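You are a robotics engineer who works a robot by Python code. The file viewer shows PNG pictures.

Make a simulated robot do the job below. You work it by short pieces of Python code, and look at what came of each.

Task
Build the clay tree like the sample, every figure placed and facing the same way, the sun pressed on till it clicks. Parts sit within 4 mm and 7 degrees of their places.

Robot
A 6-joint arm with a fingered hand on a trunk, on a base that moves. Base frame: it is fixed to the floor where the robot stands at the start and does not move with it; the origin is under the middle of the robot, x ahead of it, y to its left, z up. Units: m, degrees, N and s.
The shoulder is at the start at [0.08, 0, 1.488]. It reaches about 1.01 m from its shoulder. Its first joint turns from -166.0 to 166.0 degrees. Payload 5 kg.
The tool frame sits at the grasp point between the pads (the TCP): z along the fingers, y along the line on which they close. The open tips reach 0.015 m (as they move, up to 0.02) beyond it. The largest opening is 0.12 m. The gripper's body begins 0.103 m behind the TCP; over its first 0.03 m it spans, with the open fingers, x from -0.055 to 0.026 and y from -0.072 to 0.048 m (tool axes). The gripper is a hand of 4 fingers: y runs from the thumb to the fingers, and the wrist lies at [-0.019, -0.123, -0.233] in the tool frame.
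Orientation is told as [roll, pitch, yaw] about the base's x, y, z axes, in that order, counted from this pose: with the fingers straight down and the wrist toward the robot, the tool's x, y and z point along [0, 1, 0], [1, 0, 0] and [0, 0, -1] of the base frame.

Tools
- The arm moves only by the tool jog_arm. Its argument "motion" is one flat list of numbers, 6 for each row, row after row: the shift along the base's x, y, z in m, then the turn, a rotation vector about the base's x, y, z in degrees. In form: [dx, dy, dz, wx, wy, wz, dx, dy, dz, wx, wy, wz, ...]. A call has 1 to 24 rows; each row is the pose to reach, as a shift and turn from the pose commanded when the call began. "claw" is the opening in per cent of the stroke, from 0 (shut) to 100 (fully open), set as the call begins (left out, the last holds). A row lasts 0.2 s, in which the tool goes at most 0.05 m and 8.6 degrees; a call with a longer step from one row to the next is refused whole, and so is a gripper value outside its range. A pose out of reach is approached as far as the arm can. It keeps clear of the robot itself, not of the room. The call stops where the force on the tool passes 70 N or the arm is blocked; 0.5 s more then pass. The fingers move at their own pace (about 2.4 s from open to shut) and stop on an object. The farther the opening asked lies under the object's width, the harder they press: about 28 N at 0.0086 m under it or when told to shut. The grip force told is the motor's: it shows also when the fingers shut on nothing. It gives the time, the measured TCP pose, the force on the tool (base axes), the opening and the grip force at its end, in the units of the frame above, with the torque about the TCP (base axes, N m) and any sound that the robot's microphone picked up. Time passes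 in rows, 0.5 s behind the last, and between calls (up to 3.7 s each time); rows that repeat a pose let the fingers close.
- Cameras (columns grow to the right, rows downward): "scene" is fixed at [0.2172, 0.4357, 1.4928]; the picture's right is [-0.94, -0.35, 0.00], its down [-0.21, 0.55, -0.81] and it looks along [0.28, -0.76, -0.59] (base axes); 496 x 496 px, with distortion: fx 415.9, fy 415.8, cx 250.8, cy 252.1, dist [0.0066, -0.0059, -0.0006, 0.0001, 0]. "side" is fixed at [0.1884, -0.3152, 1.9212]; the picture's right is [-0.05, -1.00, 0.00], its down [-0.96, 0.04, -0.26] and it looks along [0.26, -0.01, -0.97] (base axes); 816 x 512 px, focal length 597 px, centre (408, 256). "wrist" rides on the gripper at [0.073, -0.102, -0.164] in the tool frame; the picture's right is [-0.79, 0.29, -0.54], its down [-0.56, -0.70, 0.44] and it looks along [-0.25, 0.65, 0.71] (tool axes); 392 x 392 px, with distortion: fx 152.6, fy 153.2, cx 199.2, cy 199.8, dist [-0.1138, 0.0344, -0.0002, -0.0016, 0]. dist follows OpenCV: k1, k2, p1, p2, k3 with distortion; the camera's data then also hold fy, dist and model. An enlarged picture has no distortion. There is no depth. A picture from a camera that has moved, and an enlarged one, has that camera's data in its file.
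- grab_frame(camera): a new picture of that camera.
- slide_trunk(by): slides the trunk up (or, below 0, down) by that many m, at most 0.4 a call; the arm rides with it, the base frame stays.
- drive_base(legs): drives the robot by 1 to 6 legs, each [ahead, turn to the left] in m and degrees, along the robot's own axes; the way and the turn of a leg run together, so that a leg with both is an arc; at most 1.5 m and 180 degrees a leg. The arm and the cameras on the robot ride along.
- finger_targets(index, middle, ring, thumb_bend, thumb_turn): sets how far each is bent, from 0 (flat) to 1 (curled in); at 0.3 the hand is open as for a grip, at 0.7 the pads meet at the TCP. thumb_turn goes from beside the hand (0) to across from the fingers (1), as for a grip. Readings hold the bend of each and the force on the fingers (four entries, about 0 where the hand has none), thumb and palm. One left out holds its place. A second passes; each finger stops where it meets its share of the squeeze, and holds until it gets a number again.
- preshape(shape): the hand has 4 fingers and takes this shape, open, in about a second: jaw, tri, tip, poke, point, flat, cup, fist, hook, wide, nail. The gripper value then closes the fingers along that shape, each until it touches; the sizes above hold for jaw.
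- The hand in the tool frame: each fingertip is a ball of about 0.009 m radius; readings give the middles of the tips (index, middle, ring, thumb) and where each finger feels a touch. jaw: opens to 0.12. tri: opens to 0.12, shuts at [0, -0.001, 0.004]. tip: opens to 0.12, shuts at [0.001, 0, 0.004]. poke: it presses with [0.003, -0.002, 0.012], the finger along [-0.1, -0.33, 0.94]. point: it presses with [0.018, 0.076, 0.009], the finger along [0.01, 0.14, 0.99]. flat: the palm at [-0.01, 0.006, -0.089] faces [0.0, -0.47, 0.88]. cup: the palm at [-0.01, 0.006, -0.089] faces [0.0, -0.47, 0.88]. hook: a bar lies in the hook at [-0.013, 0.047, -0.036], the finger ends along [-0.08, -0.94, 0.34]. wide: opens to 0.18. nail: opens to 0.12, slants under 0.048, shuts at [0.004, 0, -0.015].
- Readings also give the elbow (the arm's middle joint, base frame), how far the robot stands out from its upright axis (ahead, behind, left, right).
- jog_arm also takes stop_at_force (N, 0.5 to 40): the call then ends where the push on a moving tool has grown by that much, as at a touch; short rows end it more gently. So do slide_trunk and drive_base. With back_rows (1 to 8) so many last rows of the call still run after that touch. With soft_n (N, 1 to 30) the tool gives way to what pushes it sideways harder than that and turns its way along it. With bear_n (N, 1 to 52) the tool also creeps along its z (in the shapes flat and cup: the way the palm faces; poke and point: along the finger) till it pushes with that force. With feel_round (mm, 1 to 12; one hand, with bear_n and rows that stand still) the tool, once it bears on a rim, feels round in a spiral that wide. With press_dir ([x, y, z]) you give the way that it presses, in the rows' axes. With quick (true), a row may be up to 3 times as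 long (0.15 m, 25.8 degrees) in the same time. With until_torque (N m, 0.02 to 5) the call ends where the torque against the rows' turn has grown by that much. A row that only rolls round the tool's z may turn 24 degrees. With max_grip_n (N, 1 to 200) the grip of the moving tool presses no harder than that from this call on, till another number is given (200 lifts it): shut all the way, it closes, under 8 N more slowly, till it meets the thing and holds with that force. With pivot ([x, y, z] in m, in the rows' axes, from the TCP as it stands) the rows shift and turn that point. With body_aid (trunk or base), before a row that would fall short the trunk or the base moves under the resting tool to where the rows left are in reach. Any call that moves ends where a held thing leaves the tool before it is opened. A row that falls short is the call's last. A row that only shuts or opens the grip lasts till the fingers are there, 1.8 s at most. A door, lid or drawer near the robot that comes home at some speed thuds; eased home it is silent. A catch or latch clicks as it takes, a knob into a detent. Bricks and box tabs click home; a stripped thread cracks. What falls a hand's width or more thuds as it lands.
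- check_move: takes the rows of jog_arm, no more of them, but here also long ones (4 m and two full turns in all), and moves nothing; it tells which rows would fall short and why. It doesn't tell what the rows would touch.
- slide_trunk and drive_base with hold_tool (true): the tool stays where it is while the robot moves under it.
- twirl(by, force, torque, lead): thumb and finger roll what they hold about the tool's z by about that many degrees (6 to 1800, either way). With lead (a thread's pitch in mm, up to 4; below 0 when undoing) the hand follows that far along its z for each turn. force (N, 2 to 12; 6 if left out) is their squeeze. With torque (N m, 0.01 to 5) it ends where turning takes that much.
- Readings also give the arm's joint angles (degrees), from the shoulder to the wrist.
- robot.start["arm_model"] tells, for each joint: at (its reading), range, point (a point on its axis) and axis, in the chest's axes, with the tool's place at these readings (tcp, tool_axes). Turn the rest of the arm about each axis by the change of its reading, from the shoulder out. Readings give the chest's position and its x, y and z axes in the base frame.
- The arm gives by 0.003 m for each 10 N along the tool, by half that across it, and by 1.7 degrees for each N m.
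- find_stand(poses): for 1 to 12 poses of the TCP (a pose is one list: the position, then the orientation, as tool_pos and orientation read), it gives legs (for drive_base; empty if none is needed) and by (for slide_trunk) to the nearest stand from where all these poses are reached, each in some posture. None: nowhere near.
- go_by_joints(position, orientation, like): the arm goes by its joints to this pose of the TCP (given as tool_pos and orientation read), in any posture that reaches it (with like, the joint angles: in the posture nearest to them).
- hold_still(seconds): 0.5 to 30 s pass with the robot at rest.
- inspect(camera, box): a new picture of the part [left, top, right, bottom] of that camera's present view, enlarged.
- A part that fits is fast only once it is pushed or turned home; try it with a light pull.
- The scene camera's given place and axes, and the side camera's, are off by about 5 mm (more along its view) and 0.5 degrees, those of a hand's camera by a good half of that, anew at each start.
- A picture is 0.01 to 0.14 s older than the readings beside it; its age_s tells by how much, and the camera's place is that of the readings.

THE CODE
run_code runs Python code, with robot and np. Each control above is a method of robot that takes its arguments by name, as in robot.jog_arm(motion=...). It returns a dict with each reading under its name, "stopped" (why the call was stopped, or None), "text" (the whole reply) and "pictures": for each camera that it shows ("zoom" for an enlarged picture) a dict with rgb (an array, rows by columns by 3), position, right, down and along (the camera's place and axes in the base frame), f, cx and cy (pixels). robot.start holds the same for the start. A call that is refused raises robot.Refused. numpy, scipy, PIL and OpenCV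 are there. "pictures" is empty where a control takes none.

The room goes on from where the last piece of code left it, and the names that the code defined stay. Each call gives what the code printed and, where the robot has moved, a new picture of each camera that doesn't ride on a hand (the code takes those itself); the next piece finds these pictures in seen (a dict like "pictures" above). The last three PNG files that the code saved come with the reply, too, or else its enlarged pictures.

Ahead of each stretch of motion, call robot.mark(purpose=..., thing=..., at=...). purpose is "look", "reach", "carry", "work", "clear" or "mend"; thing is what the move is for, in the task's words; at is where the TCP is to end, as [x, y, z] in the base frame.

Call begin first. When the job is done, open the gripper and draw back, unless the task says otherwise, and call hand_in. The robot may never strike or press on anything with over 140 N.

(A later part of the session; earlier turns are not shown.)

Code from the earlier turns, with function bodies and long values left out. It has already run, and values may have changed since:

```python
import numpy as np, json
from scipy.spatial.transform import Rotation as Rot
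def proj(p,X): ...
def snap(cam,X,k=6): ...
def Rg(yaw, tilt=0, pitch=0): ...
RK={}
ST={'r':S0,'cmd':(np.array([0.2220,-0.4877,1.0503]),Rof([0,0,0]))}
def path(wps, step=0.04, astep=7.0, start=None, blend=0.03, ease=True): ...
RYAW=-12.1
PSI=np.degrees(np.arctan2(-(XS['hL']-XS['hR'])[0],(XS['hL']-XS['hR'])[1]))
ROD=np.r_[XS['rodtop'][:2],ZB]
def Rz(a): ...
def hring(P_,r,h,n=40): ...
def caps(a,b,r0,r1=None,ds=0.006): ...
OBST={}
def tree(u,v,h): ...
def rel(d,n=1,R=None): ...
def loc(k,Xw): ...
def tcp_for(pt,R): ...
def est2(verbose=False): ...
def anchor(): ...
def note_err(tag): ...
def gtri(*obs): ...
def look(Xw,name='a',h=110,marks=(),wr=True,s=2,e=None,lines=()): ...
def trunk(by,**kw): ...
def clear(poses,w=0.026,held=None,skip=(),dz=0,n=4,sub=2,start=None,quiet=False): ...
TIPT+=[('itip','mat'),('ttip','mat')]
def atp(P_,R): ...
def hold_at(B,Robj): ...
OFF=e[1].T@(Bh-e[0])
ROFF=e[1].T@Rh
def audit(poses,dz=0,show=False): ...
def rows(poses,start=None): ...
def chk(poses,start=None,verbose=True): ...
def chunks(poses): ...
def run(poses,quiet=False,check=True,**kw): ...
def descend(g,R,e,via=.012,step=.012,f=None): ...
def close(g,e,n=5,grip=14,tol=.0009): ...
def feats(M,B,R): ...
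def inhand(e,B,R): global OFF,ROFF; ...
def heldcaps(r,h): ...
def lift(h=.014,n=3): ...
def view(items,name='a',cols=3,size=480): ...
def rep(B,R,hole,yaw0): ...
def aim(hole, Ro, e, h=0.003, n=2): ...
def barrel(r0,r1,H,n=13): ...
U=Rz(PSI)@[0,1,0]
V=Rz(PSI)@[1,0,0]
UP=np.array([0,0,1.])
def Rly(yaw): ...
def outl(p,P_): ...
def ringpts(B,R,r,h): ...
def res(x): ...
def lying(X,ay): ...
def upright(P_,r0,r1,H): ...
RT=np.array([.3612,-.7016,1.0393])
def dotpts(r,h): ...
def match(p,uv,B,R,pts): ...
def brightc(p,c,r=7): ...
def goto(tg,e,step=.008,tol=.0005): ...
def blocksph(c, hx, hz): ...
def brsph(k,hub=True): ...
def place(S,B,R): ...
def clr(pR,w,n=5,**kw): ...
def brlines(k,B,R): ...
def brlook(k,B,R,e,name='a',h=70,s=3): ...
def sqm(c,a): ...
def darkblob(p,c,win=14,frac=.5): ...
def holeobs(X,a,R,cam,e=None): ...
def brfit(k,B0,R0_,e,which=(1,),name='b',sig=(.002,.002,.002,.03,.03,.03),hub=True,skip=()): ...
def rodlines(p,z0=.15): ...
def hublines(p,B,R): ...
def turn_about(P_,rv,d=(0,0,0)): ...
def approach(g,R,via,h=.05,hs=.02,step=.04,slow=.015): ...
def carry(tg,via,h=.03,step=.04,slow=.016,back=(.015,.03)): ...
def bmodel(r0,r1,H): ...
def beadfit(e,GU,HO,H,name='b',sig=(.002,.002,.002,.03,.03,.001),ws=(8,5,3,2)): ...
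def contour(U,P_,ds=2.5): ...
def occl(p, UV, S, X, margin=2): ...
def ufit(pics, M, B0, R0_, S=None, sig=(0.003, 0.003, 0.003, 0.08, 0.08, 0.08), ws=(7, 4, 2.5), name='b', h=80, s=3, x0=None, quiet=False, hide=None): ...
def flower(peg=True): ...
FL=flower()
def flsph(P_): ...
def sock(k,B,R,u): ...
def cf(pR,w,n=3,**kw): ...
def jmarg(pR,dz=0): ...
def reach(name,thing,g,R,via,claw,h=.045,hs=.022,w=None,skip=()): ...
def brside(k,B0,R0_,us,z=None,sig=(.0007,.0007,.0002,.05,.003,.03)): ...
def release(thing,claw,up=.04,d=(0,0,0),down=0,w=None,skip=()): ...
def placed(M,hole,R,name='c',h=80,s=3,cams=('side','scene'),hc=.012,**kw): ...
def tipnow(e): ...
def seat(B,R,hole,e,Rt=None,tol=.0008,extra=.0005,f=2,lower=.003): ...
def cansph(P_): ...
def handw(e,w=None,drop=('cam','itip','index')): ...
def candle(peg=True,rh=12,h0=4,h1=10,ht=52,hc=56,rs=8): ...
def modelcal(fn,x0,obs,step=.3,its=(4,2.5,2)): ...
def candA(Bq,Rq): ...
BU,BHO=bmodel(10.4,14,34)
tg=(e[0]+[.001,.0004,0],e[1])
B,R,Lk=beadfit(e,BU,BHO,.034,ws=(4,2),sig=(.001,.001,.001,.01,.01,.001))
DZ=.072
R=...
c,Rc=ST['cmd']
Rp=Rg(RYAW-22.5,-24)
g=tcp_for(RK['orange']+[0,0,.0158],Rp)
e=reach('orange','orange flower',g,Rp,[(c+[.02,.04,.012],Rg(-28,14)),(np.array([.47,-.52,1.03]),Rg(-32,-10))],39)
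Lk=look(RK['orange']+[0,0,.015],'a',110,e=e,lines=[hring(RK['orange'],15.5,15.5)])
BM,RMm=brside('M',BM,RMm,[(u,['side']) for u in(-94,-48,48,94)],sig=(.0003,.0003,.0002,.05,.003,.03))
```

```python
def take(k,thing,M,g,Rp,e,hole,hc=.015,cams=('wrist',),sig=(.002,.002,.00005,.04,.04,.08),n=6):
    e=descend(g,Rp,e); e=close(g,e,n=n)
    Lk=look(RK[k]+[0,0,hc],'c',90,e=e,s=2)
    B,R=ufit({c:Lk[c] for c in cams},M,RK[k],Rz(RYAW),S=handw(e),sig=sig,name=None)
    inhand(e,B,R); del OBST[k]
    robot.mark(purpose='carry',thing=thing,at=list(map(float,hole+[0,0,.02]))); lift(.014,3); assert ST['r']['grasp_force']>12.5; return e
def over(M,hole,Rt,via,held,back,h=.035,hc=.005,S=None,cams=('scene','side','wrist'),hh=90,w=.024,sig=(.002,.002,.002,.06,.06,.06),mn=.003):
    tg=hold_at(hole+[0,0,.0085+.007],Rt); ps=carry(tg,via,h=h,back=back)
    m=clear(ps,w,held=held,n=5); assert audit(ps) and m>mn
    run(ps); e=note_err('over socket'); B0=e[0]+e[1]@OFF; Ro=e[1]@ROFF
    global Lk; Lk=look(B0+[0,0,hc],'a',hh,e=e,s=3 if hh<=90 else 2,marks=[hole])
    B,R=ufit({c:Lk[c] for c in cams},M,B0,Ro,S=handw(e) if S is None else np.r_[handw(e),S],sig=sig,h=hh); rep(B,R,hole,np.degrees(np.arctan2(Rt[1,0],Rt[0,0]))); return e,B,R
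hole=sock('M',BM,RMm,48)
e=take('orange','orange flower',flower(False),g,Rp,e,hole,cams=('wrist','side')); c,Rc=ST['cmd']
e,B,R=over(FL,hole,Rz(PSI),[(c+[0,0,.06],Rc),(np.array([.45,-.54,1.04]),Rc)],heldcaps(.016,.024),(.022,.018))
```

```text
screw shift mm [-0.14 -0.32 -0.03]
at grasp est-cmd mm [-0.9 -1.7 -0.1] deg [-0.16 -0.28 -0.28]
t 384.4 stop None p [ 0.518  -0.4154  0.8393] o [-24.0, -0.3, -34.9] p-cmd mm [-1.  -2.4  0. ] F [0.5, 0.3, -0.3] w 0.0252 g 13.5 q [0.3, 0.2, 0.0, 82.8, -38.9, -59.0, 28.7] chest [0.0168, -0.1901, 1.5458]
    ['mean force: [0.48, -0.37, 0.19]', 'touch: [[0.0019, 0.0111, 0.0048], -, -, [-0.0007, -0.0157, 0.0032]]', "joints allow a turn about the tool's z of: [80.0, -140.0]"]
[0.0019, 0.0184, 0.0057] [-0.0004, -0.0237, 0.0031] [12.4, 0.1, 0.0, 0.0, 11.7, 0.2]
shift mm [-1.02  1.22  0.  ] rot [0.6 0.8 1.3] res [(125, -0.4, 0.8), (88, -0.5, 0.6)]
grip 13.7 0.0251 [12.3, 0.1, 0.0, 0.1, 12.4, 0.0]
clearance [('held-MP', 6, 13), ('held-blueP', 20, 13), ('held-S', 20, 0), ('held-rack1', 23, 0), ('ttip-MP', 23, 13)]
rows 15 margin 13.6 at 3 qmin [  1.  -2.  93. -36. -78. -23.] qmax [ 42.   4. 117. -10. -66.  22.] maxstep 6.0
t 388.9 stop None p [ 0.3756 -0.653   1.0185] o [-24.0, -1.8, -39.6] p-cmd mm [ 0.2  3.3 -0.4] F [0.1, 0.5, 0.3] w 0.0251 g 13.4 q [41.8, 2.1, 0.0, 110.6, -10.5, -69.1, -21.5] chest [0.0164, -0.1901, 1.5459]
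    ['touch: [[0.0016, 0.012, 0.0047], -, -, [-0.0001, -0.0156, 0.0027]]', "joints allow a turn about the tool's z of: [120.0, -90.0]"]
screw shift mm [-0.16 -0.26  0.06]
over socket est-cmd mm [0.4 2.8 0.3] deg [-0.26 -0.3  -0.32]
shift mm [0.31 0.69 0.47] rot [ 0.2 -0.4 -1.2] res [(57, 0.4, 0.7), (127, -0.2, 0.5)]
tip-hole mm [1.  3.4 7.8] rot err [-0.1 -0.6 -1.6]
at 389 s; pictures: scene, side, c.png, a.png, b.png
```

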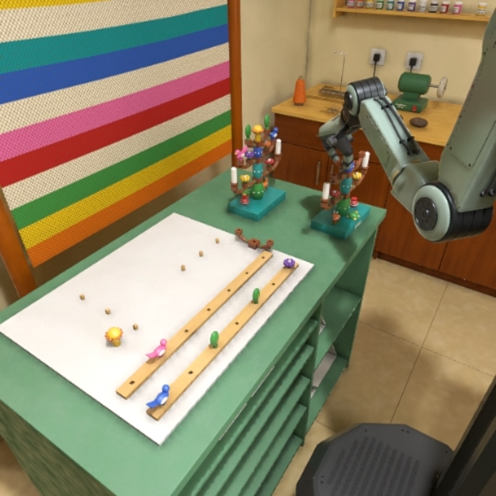

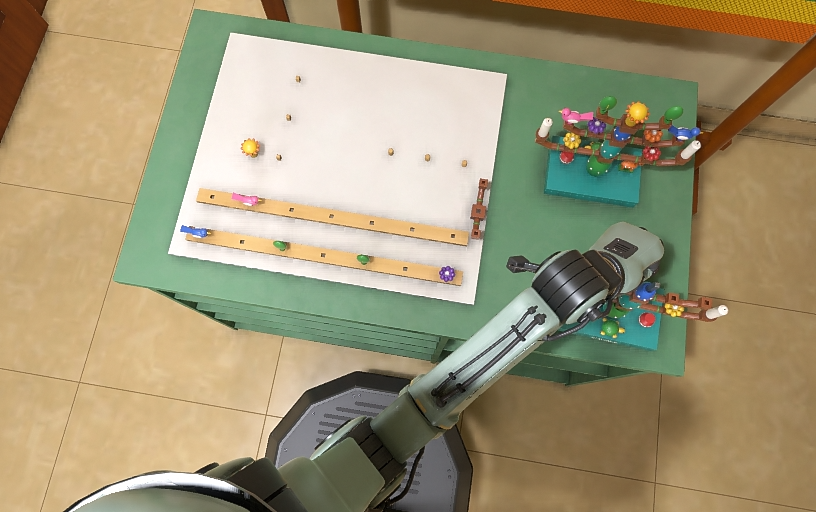

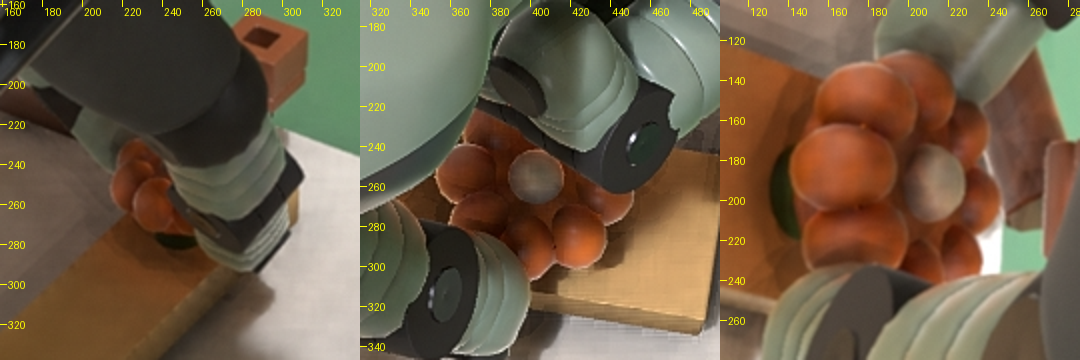

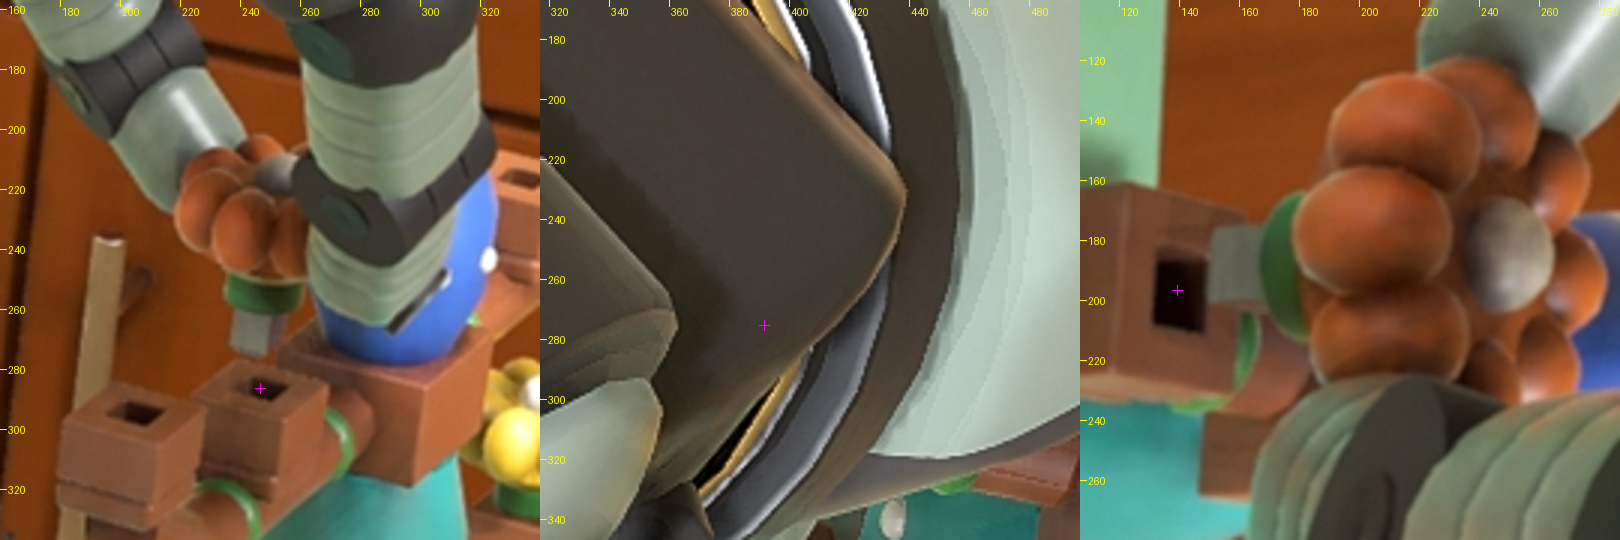

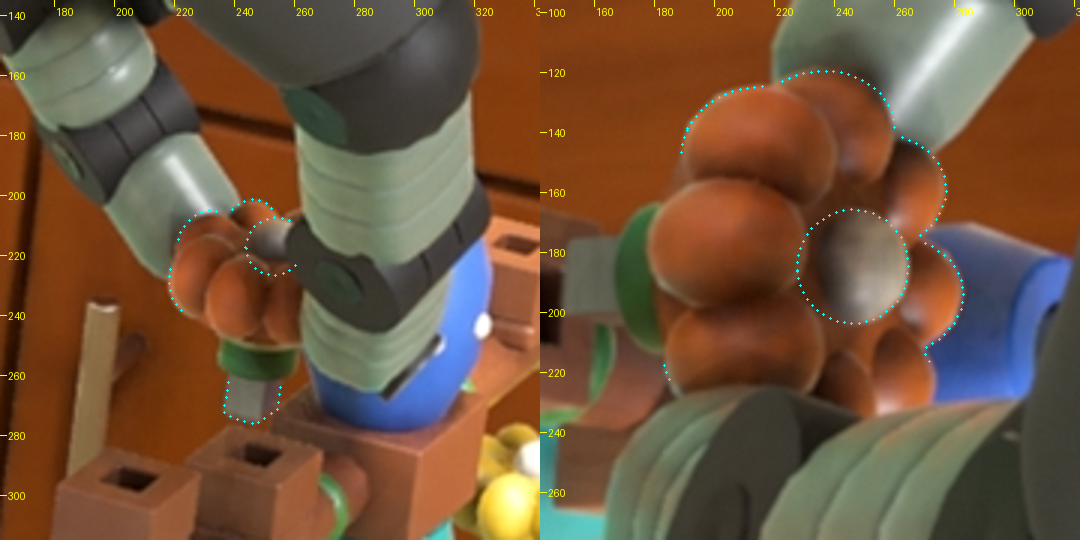

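```python
def seat(B,R,hole,e,Rt=None,tv=.0011,tu=.0009,extra=.0007,f=3.5,lower=.002,gain=.85,rtol=3):
    inhand(e,B,R)
    for i in range(4):
        d=hole-tipnow(e); rot=0 if Rt is None else np.degrees(Rot.from_matrix(Rt@(e[1]@ROFF).T).magnitude())
        if abs(d@V)<tv and abs(d@U)<tu and rot<rtol: break
        assert i<3
        ST['cmd']=e; h=max(-d[2]-(lower if i==0 else 0),.004); k=gain if i==0 else .75
        tg=hold_at(hole+[0,0,.0085+h],Rt) if rot>=rtol else (e[0]+[k*d[0],k*d[1],d[2]+h],e[1])
        run(path([tg],step=.01,astep=5,ease=False)+[tg],quiet=True,check=False); e=est2(); print('  after trim tip-hole',((tipnow(e)-hole)*1e3).round(1))
    ST['cmd']=(e[0],ST['cmd'][1])
    dz=(e[0]+e[1]@OFF)[2]-hole[2]; r=trunk(-(dz+extra),stop_at_force=f); e=est2(); print('base-hole',((e[0]+e[1]@OFF-hole)*1e3).round(1)); return e
e=seat(B,R,hole,e)
Lk=look(hole+[0,0,.005],'a',90,e=e,s=3,marks=[hole])
brside('M',BM,RMm,[(-94,['side','scene'])],sig=(.0003,.0003,.0002,.05,.003,.03));
```

```text
after trim tip-hole [ 0.4 -0.2  5.8]
t 390.6 stop the force on the tool changed by as much as was asked; the commanded pose is now the measured one p [ 0.375  -0.6565  1.0093] o [-24.0, -1.8, -39.5] p-cmd mm [-0.3  0.6  7. ] F [0.0, 0.5, 0.8] w 0.0255 g 14.1 q [42.2, 2.3, 0.0, 109.6, -10.2, -68.3, -21.8] chest [0.0161, -0.1913, 1.5404]
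    ['touch: [[0.0008, 0.013, 0.0049], -, -, [0.0011, -0.0165, 0.0037]]']
base-hole [ 0.6 -0.6  6.8]
res [-0.1  0.2 -0.7 -0.2]
M hub top [ -0.1  -0.2 143.9] rot (about v,u,z) [ 0.01 -0.15 -1.58]
at 391 s; pictures: scene, side, a.png
```

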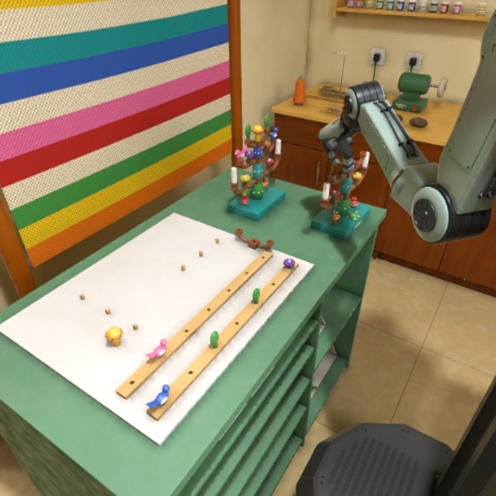

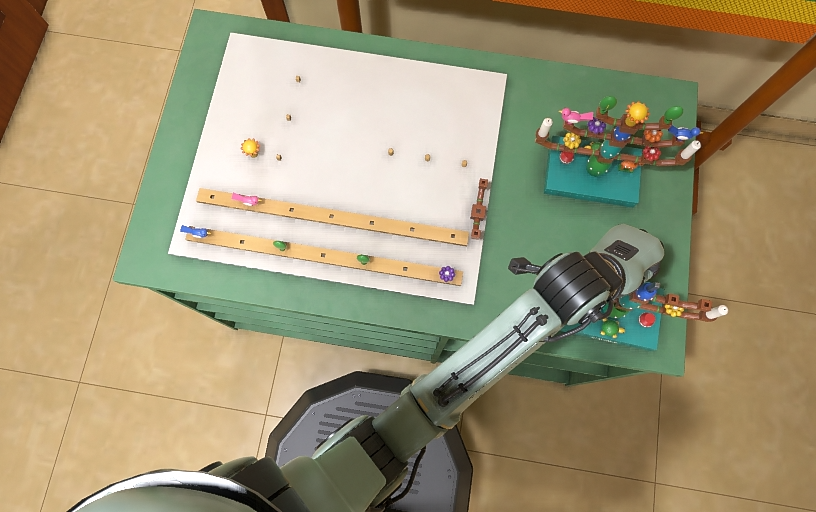

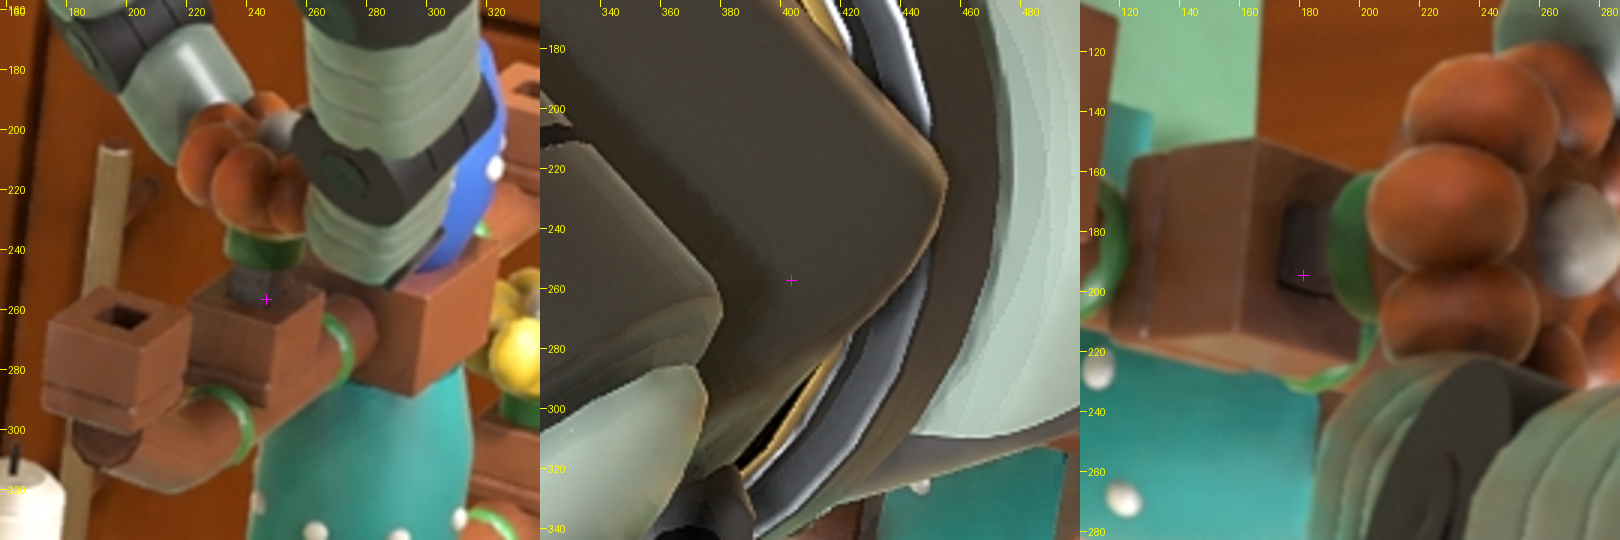

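```python
ST['cmd']=(e[0],ST['cmd'][1]); d=-V*.001-UP*.0068
r=run(rel(d,4),stop_at_force=4,check=False); e=est2(); print('base-hole',((e[0]+e[1]@OFF-hole)*1e3).round(1))
Lk=look(hole+[0,0,.005],'a',90,e=e,s=3,marks=[hole])
brside('M',BM,Rz(-1.5)@RMm,[(-94,['side','scene'])],sig=(.0003,.0003,.0002,.05,.003,.03));
```

```text
t 391.8 stop None p [ 0.3747 -0.6575  1.0044] o [-24.0, -1.8, -39.5] p-cmd mm [ 0.1 -0.2  1.4] F [0.4, 0.7, 0.3] w 0.0246 g 13.9 q [42.2, 2.0, 0.0, 108.8, -10.2, -67.3, -21.6] chest [0.0165, -0.1908, 1.542]
    ['touch: [[0.0016, 0.0127, 0.0046], -, -, [0.0018, -0.0161, 0.003]]', "joints allow a turn about the tool's z of: [130.0, -100.0]"]
base-hole [ 0.1 -0.3  1.1]
res [-0.1  0.3 -0.7 -0.2]
M hub top [ -0.1  -0.2 143.9] rot (about v,u,z) [-0.02 -0.16 -1.55]
at 392 s; pictures: scene, side, a.png
```

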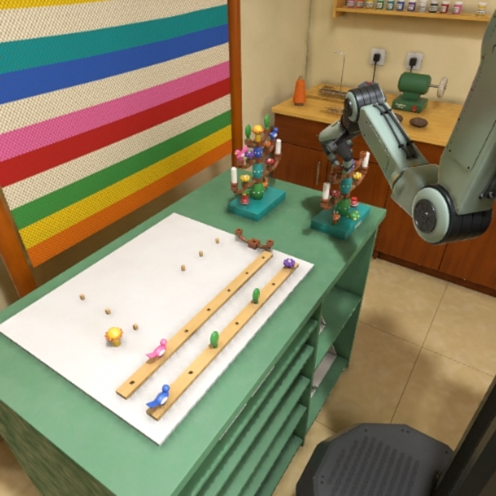

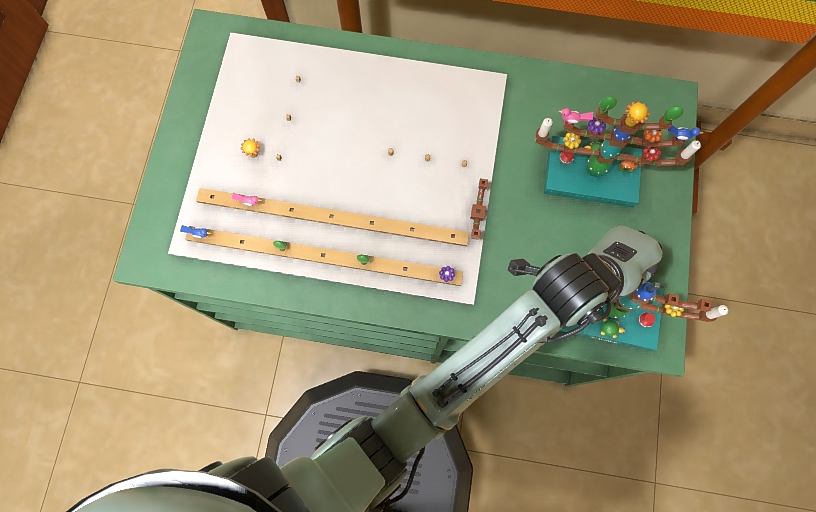

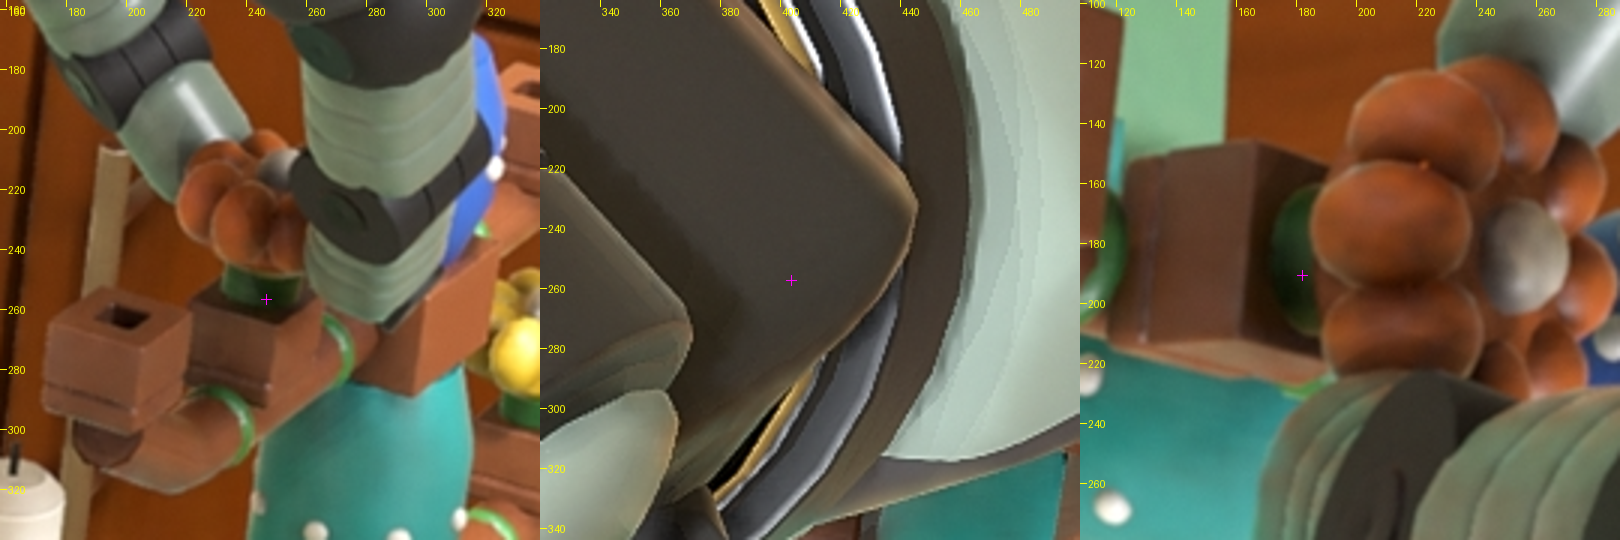

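```python
OBST['orangeP']=flsph(hole)
release('orange flower',37,up=.04,d=U*.008); c,Rc=ST['cmd']
Rp=Rg(RYAW+22.5,6); g=tcp_for(RK['purple']+[0,0,.0158],Rp)
e=reach('purple','purple flower',g,Rp,[(c+[.04,.04,.005],Rg(-30,-18)),(np.array([.455,-.50,1.0]),Rg(0,0))],39)
Lk=look(RK['purple']+[0,0,.015],'a',110,e=e,lines=[hring(RK['purple'],15.5,15.5)])
BM,RMm=brside('M',BM,Rz(-1.5)@RMm,[(u,['side']) for u in(-94,-48,94)],sig=(.0003,.0003,.0002,.05,.003,.03))
placed(flower(False),sock('M',BM,RMm,48),RMm,cams=('side',));
```

```text
clearance [('ttip-orangeP', 3, 0), ('itip-orangeP', 7, 1), ('ttip-MP', 16, 0), ('thumb-orangeP', 19, 0)]
clearance [('itip-purple', 15, 13), ('ttip-purple', 15, 13), ('ttip-candleBP', 31, 3), ('itip-rack2', 31, 13)]
rows 15 margin 11.3 at 11 qmin [ 37.  -5.  90.  -8. -88. -64.] qmax [ 42.   4. 116.  36. -72. -24.] maxstep 6.0
t 397.6 stop None p [ 0.4391 -0.3993  0.8601] o [5.9, -0.1, 10.1] p-cmd mm [-0.5 -0.2 -1.2] F [0.3, -0.3, -0.6] w 0.0458 g 0.0 q [36.8, -4.4, 0.0, 93.6, 35.1, -75.1, -61.2] chest [0.0165, -0.1908, 1.542]
    ["joints allow a turn about the tool's z of: [160.0, -100.0]"]
screw shift mm [-0.03  0.41 -0.06]
above purple est-cmd mm [ 0.6 -0.5 -1.4] deg [-0.04 -0.06 -0.26]
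res [-0.1  0.1  0.  -0.  -0.   0.2]
M hub top [  0.   -0.2 143.9] rot (about v,u,z) [-0.06 -0.15 -1.58]
  placed: vs socket mm [-0.3  0.2  2.2] rot vs tree [-1.7 -1.1 -1.8]
at 398 s; pictures: scene, side, a.png, c.png
```

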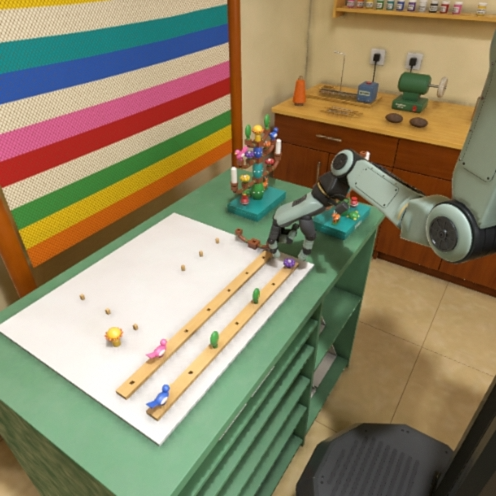

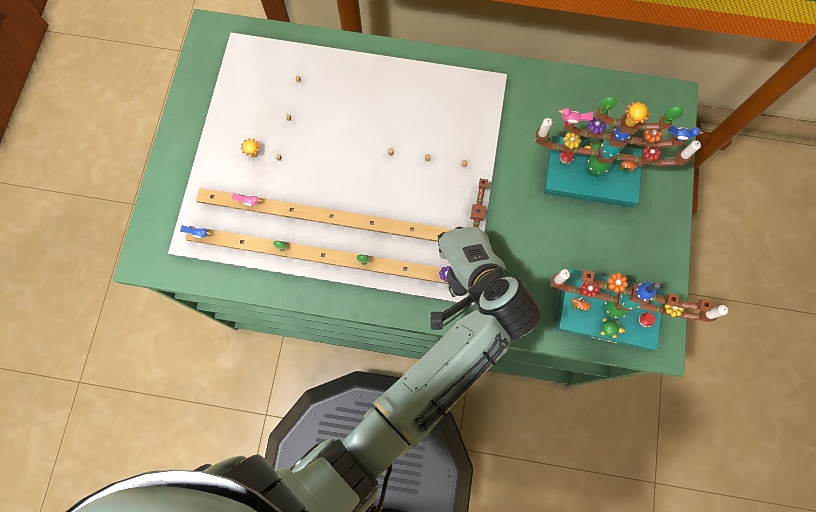

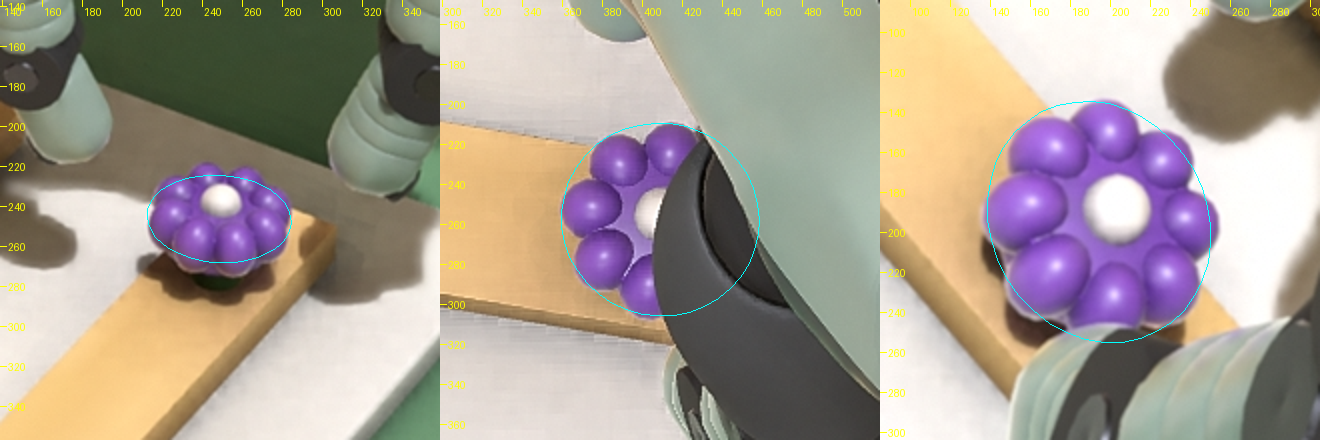

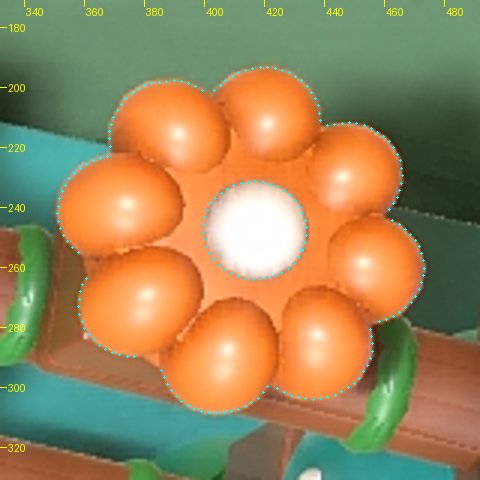

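```python
hole=sock('M',BM,RMm,-48); OBST['MP']=place(brsph('M'),BM,RMm)
e=take('purple','purple flower',flower(False),g,Rp,e,hole); c,Rc=ST['cmd']
TS=np.r_[OBST['blueP'],OBST['rod'],OBST['orangeP']]
e,B,R=over(FL,hole,Rz(PSI-.5),[(c+[0.005,0,.06],Rc),(tree(.13,.09,.20),Rc),(tree(.0,.09,.235),Rc),(tree(-.048,.06,.235),Rc)],heldcaps(.016,.024),V[:2]*.02-U[:2]*.003,S=TS)
```

```text
screw shift mm [ 0.02  0.18 -0.02]
at grasp est-cmd mm [-1.1  0.8 -0.7] deg [-0.04 -0.05 -0.24]
t 400.1 stop None p [ 0.4397 -0.4     0.8387] o [5.9, -0.1, 10.1] p-cmd mm [-0.8 -0.2 -1.2] F [1.9, 0.6, 0.5] w 0.0234 g 13.9 q [36.9, -4.1, 0.0, 89.9, 35.7, -72.3, -63.4] chest [0.0168, -0.1908, 1.542]
    ['mean force: [0.53, -0.02, 0.2]', 'touch: [[0.0015, 0.0118, 0.0048], -, -, [-0.0004, -0.0166, 0.0036]]', "joints allow a turn about the tool's z of: [190.0, -130.0]"]
[0.0022, 0.018, 0.0048] [-0.0008, -0.0238, 0.0029] [13.2, 0.0, 0.0, 0.0, 12.0, 0.0]
shift mm [-1.11 -0.77 -0.  ] rot [-1.2 -1.2  1.2] res [(152, 0.3, 0.4)]
grip 14.2 0.0227 [12.6, 0.0, 0.1, 0.0, 12.6, 0.0]
clearance [('held-MP', 6, 16), ('held-blueP', 20, 16), ('held-rack2', 24, 0), ('itip-MP', 25, 16), ('ttip-MP', 25, 16)]
rows 18 margin 11.6 at 0 qmin [  37.   -4.   58.   34. -100.  -74.] qmax [ 66.  43. 102.  38. -79. -56.] maxstep 7.0
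t 404.8 stop None p [ 0.3497 -0.7461  1.0213] o [7.1, 0.8, 5.4] p-cmd mm [-0.1  2.3  1. ] F [-0.4, 0.2, -0.6] w 0.0236 g 13.7 q [65.6, 36.7, 0.0, 62.0, 37.2, -97.9, -74.2] chest [0.0165, -0.1911, 1.542]
    ['touch: [[0.0021, 0.0127, 0.0051], -, -, [0.0008, -0.0174, 0.003]]', "joints allow a turn about the tool's z of: [190.0, -30.0]"]
screw shift mm [ 0.06  0.3  -0.17]
over socket est-cmd mm [0.8 1.3 0.4] deg [-0.2  -0.14 -0.03]
shift mm [-0.05  0.62  0.15] rot [-0.1 -0.5 -0.9] res [(59, -0.2, 0.3), (168, 0.2, 0.4), (154, 0.6, 0.7)]
tip-hole mm [0.9 1.8 7.6] rot err [-0.3 -0.7 -0.9]
at 405 s; pictures: scene, side, c.png, a.png, b.png
```

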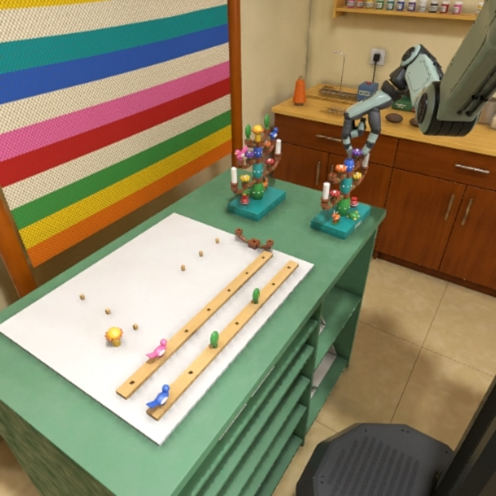

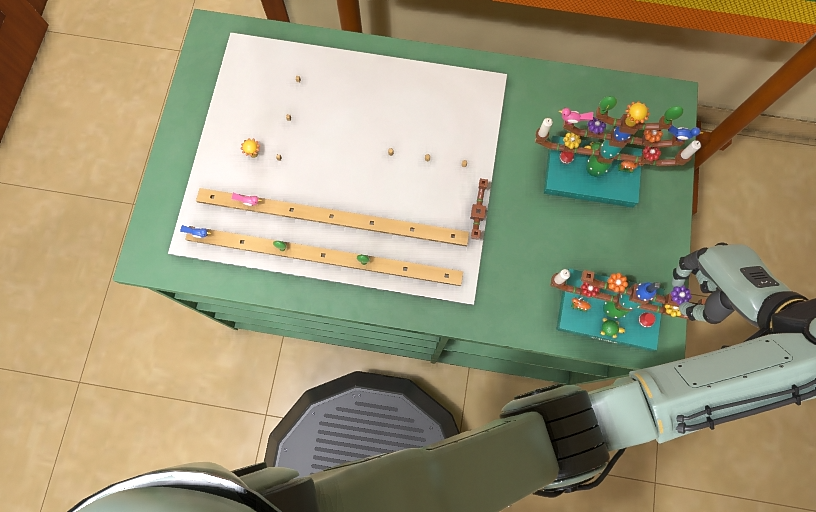

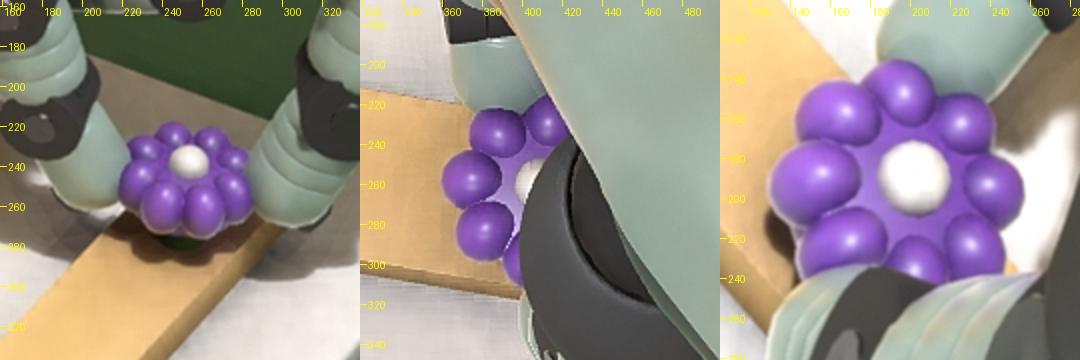

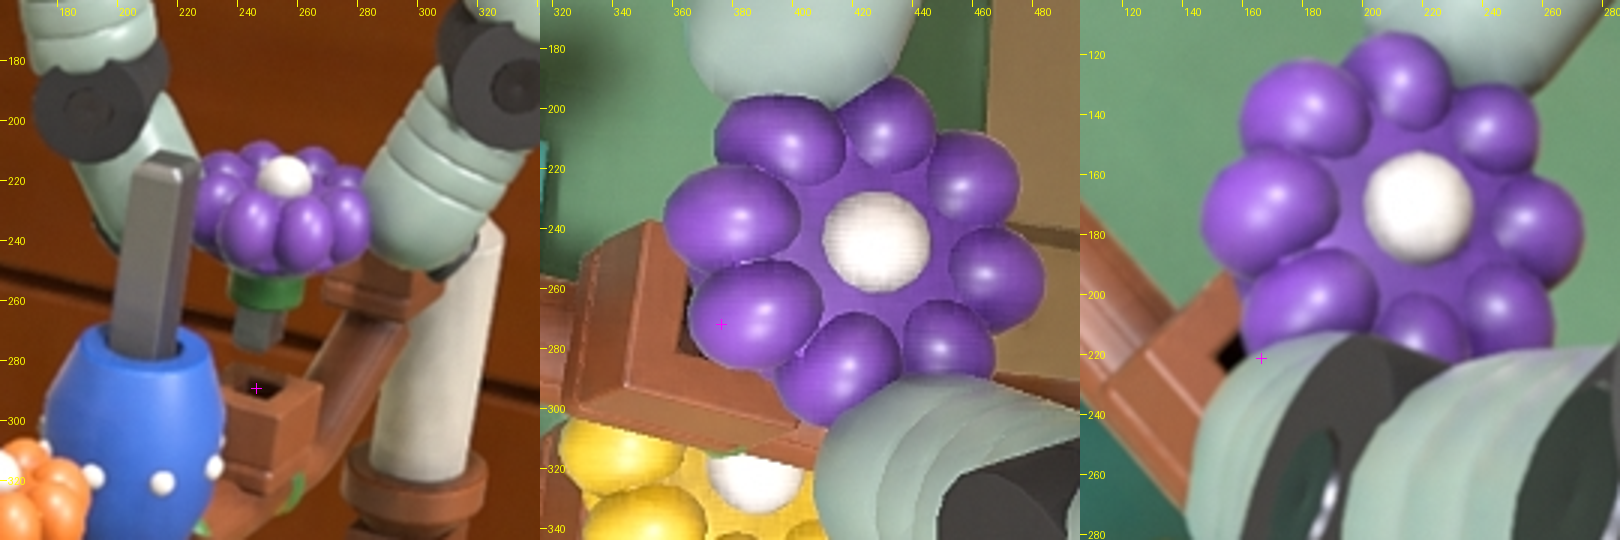

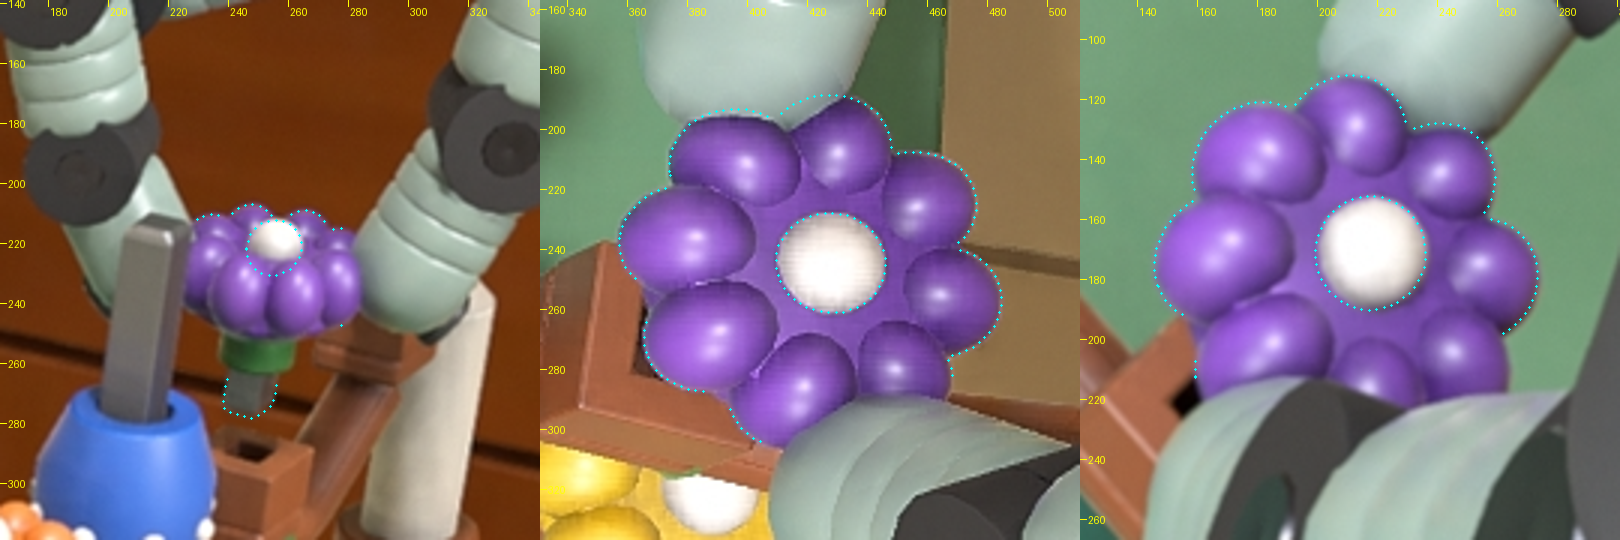

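```python
e=seat(B,R,hole+V*.0004,e,tv=.0008)
Lk=look(hole+[0,0,.005],'a',90,e=e,s=3,marks=[hole])
B_,R_=brside('M',BM,RMm,[(94,['side','scene'])],sig=(.0003,.0003,.0002,.05,.003,.03))
placed(flower(False),sock('M',B_,R_,48),R_)
it=[]
for k in('pink','blue'):
    X=RK[k]+[0,0,.018]
    for cam in('side','scene'): p=snap(cam,X); it.append((p,proj(p,X),100,dict(marks=[proj(p,RK[k])])))
view(it,'b',4,400)
```

```text
after trim tip-hole [1.1 0.2 5.3]
  after trim tip-hole [-0.4 -0.7  5.4]
t 407.5 stop None p [ 0.348  -0.7489  1.0041] o [7.1, 0.8, 5.3] p-cmd mm [-1.6  0.8  0.1] F [1.4, 0.6, 0.3] w 0.023 g 14.0 q [65.7, 37.0, 0.0, 60.6, 37.1, -97.1, -74.9] chest [0.015, -0.1901, 1.5296]
    ['touch: [[0.0016, 0.0115, 0.0055], -, -, [-0.0002, -0.0166, 0.0031]]']
base-hole [-0.7 -0.3 -0.1]
res [-0.6  0.  -0.  -0.5]
M hub top [ -0.   -0.3 143.9] rot (about v,u,z) [ 0.12 -0.1  -1.42]
  placed: vs socket mm [ 0.3 -0.6 -0.5] rot vs tree [-1.1 -0.7 -1.8]
tile 0 x0,y0 305 159 scale 2
tile 1 x0,y0 145 150 scale 2
tile 2 x0,y0 307 154 scale 2
tile 3 x0,y0 145 146 scale 2
at 407 s; pictures: scene, side, a.png, c.png, b.png
```

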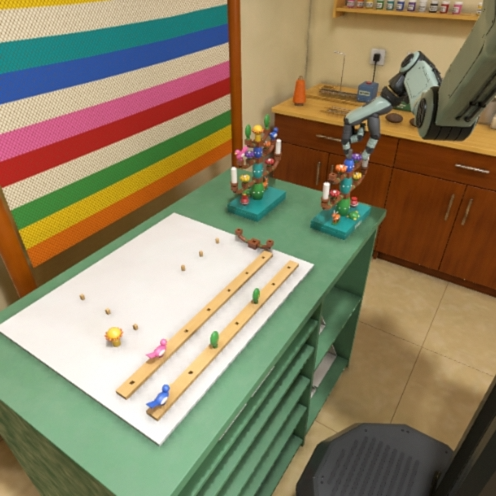

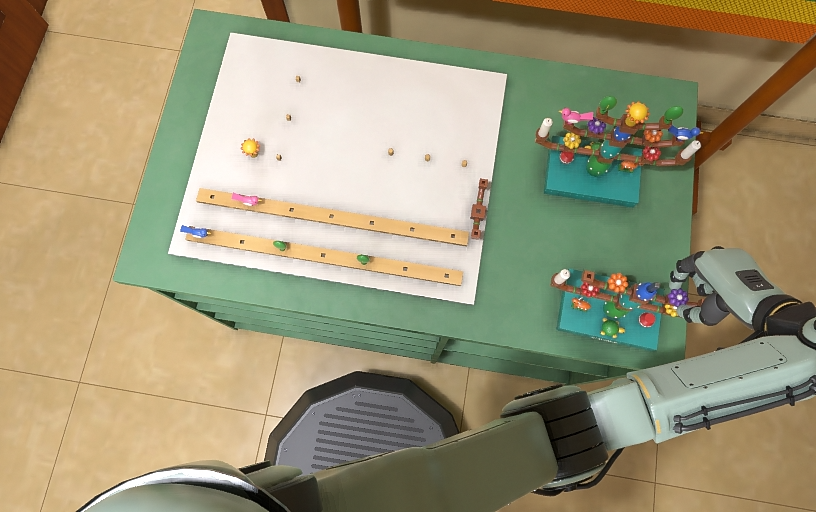

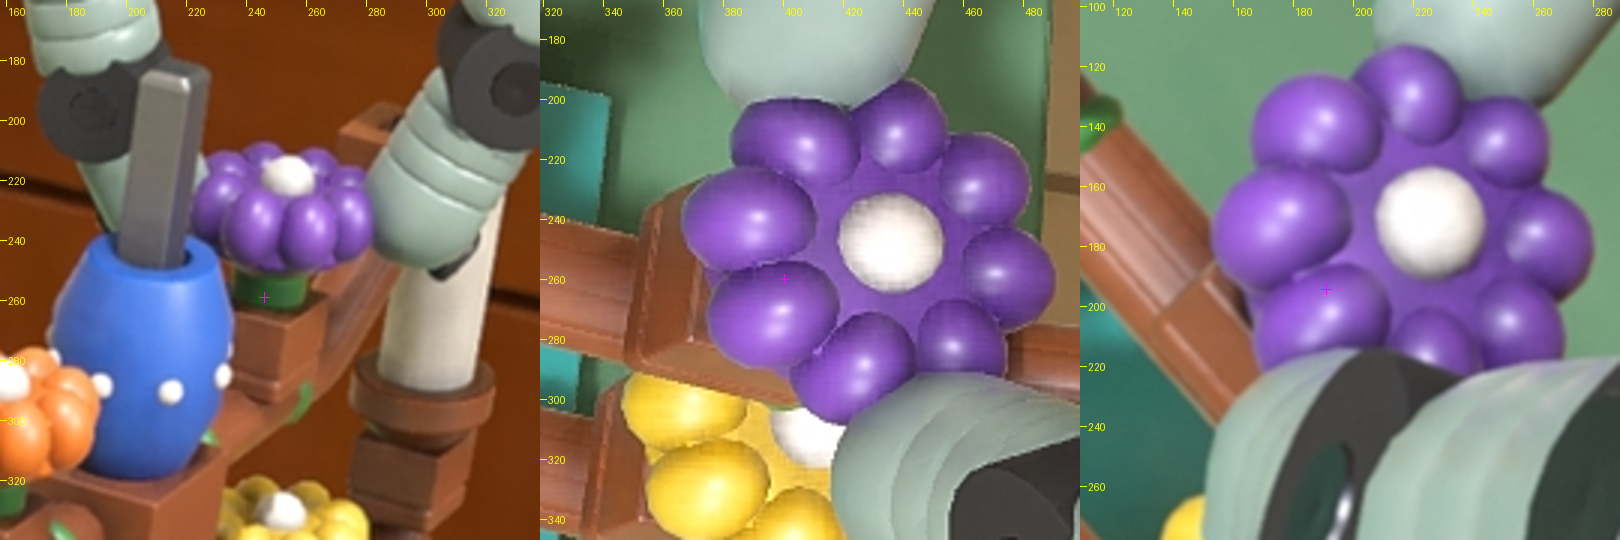

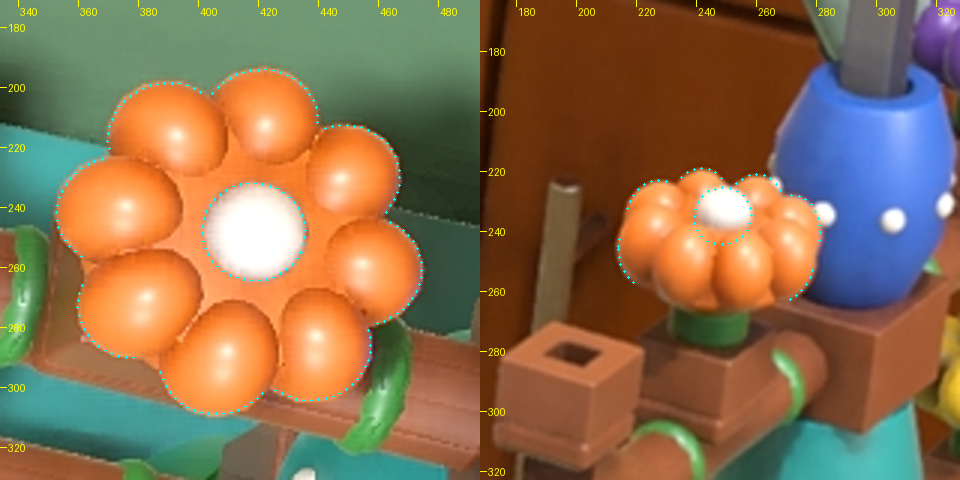

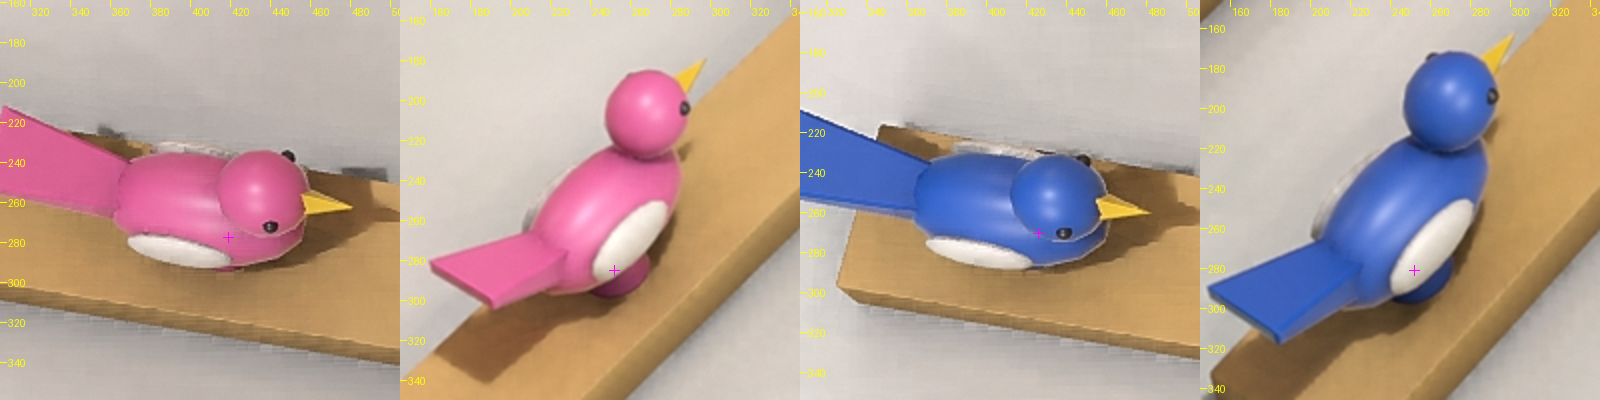

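```python
OBST['purpleP']=flsph(hole); BM,RMm=B_,R_
ps_,pc_=it[0][0],it[1][0]
view([(ps_,(385,250),110),(pc_,(230,240),80)],'a',2,880)
for n,a,b in(('head',(436,255),(268,206)),('beak',(481,262),(297,179)),('eye',(440,272),(287,203))):
    X,m=gtri((ps_,np.array(a,float)),(pc_,np.array(b,float))); print(n,loc('pink',X),round(m*1e3,1))
```

```text
tile 0 x0,y0 275 140 scale 4
tile 1 x0,y0 150 160 scale 5
head [ -0.1 -12.8  27.9] 0.0
beak [  0.1 -27.4  27.5] 0.1
eye [ -6.1 -16.   30. ] 0.1
at 407 s; pictures: a.png
```

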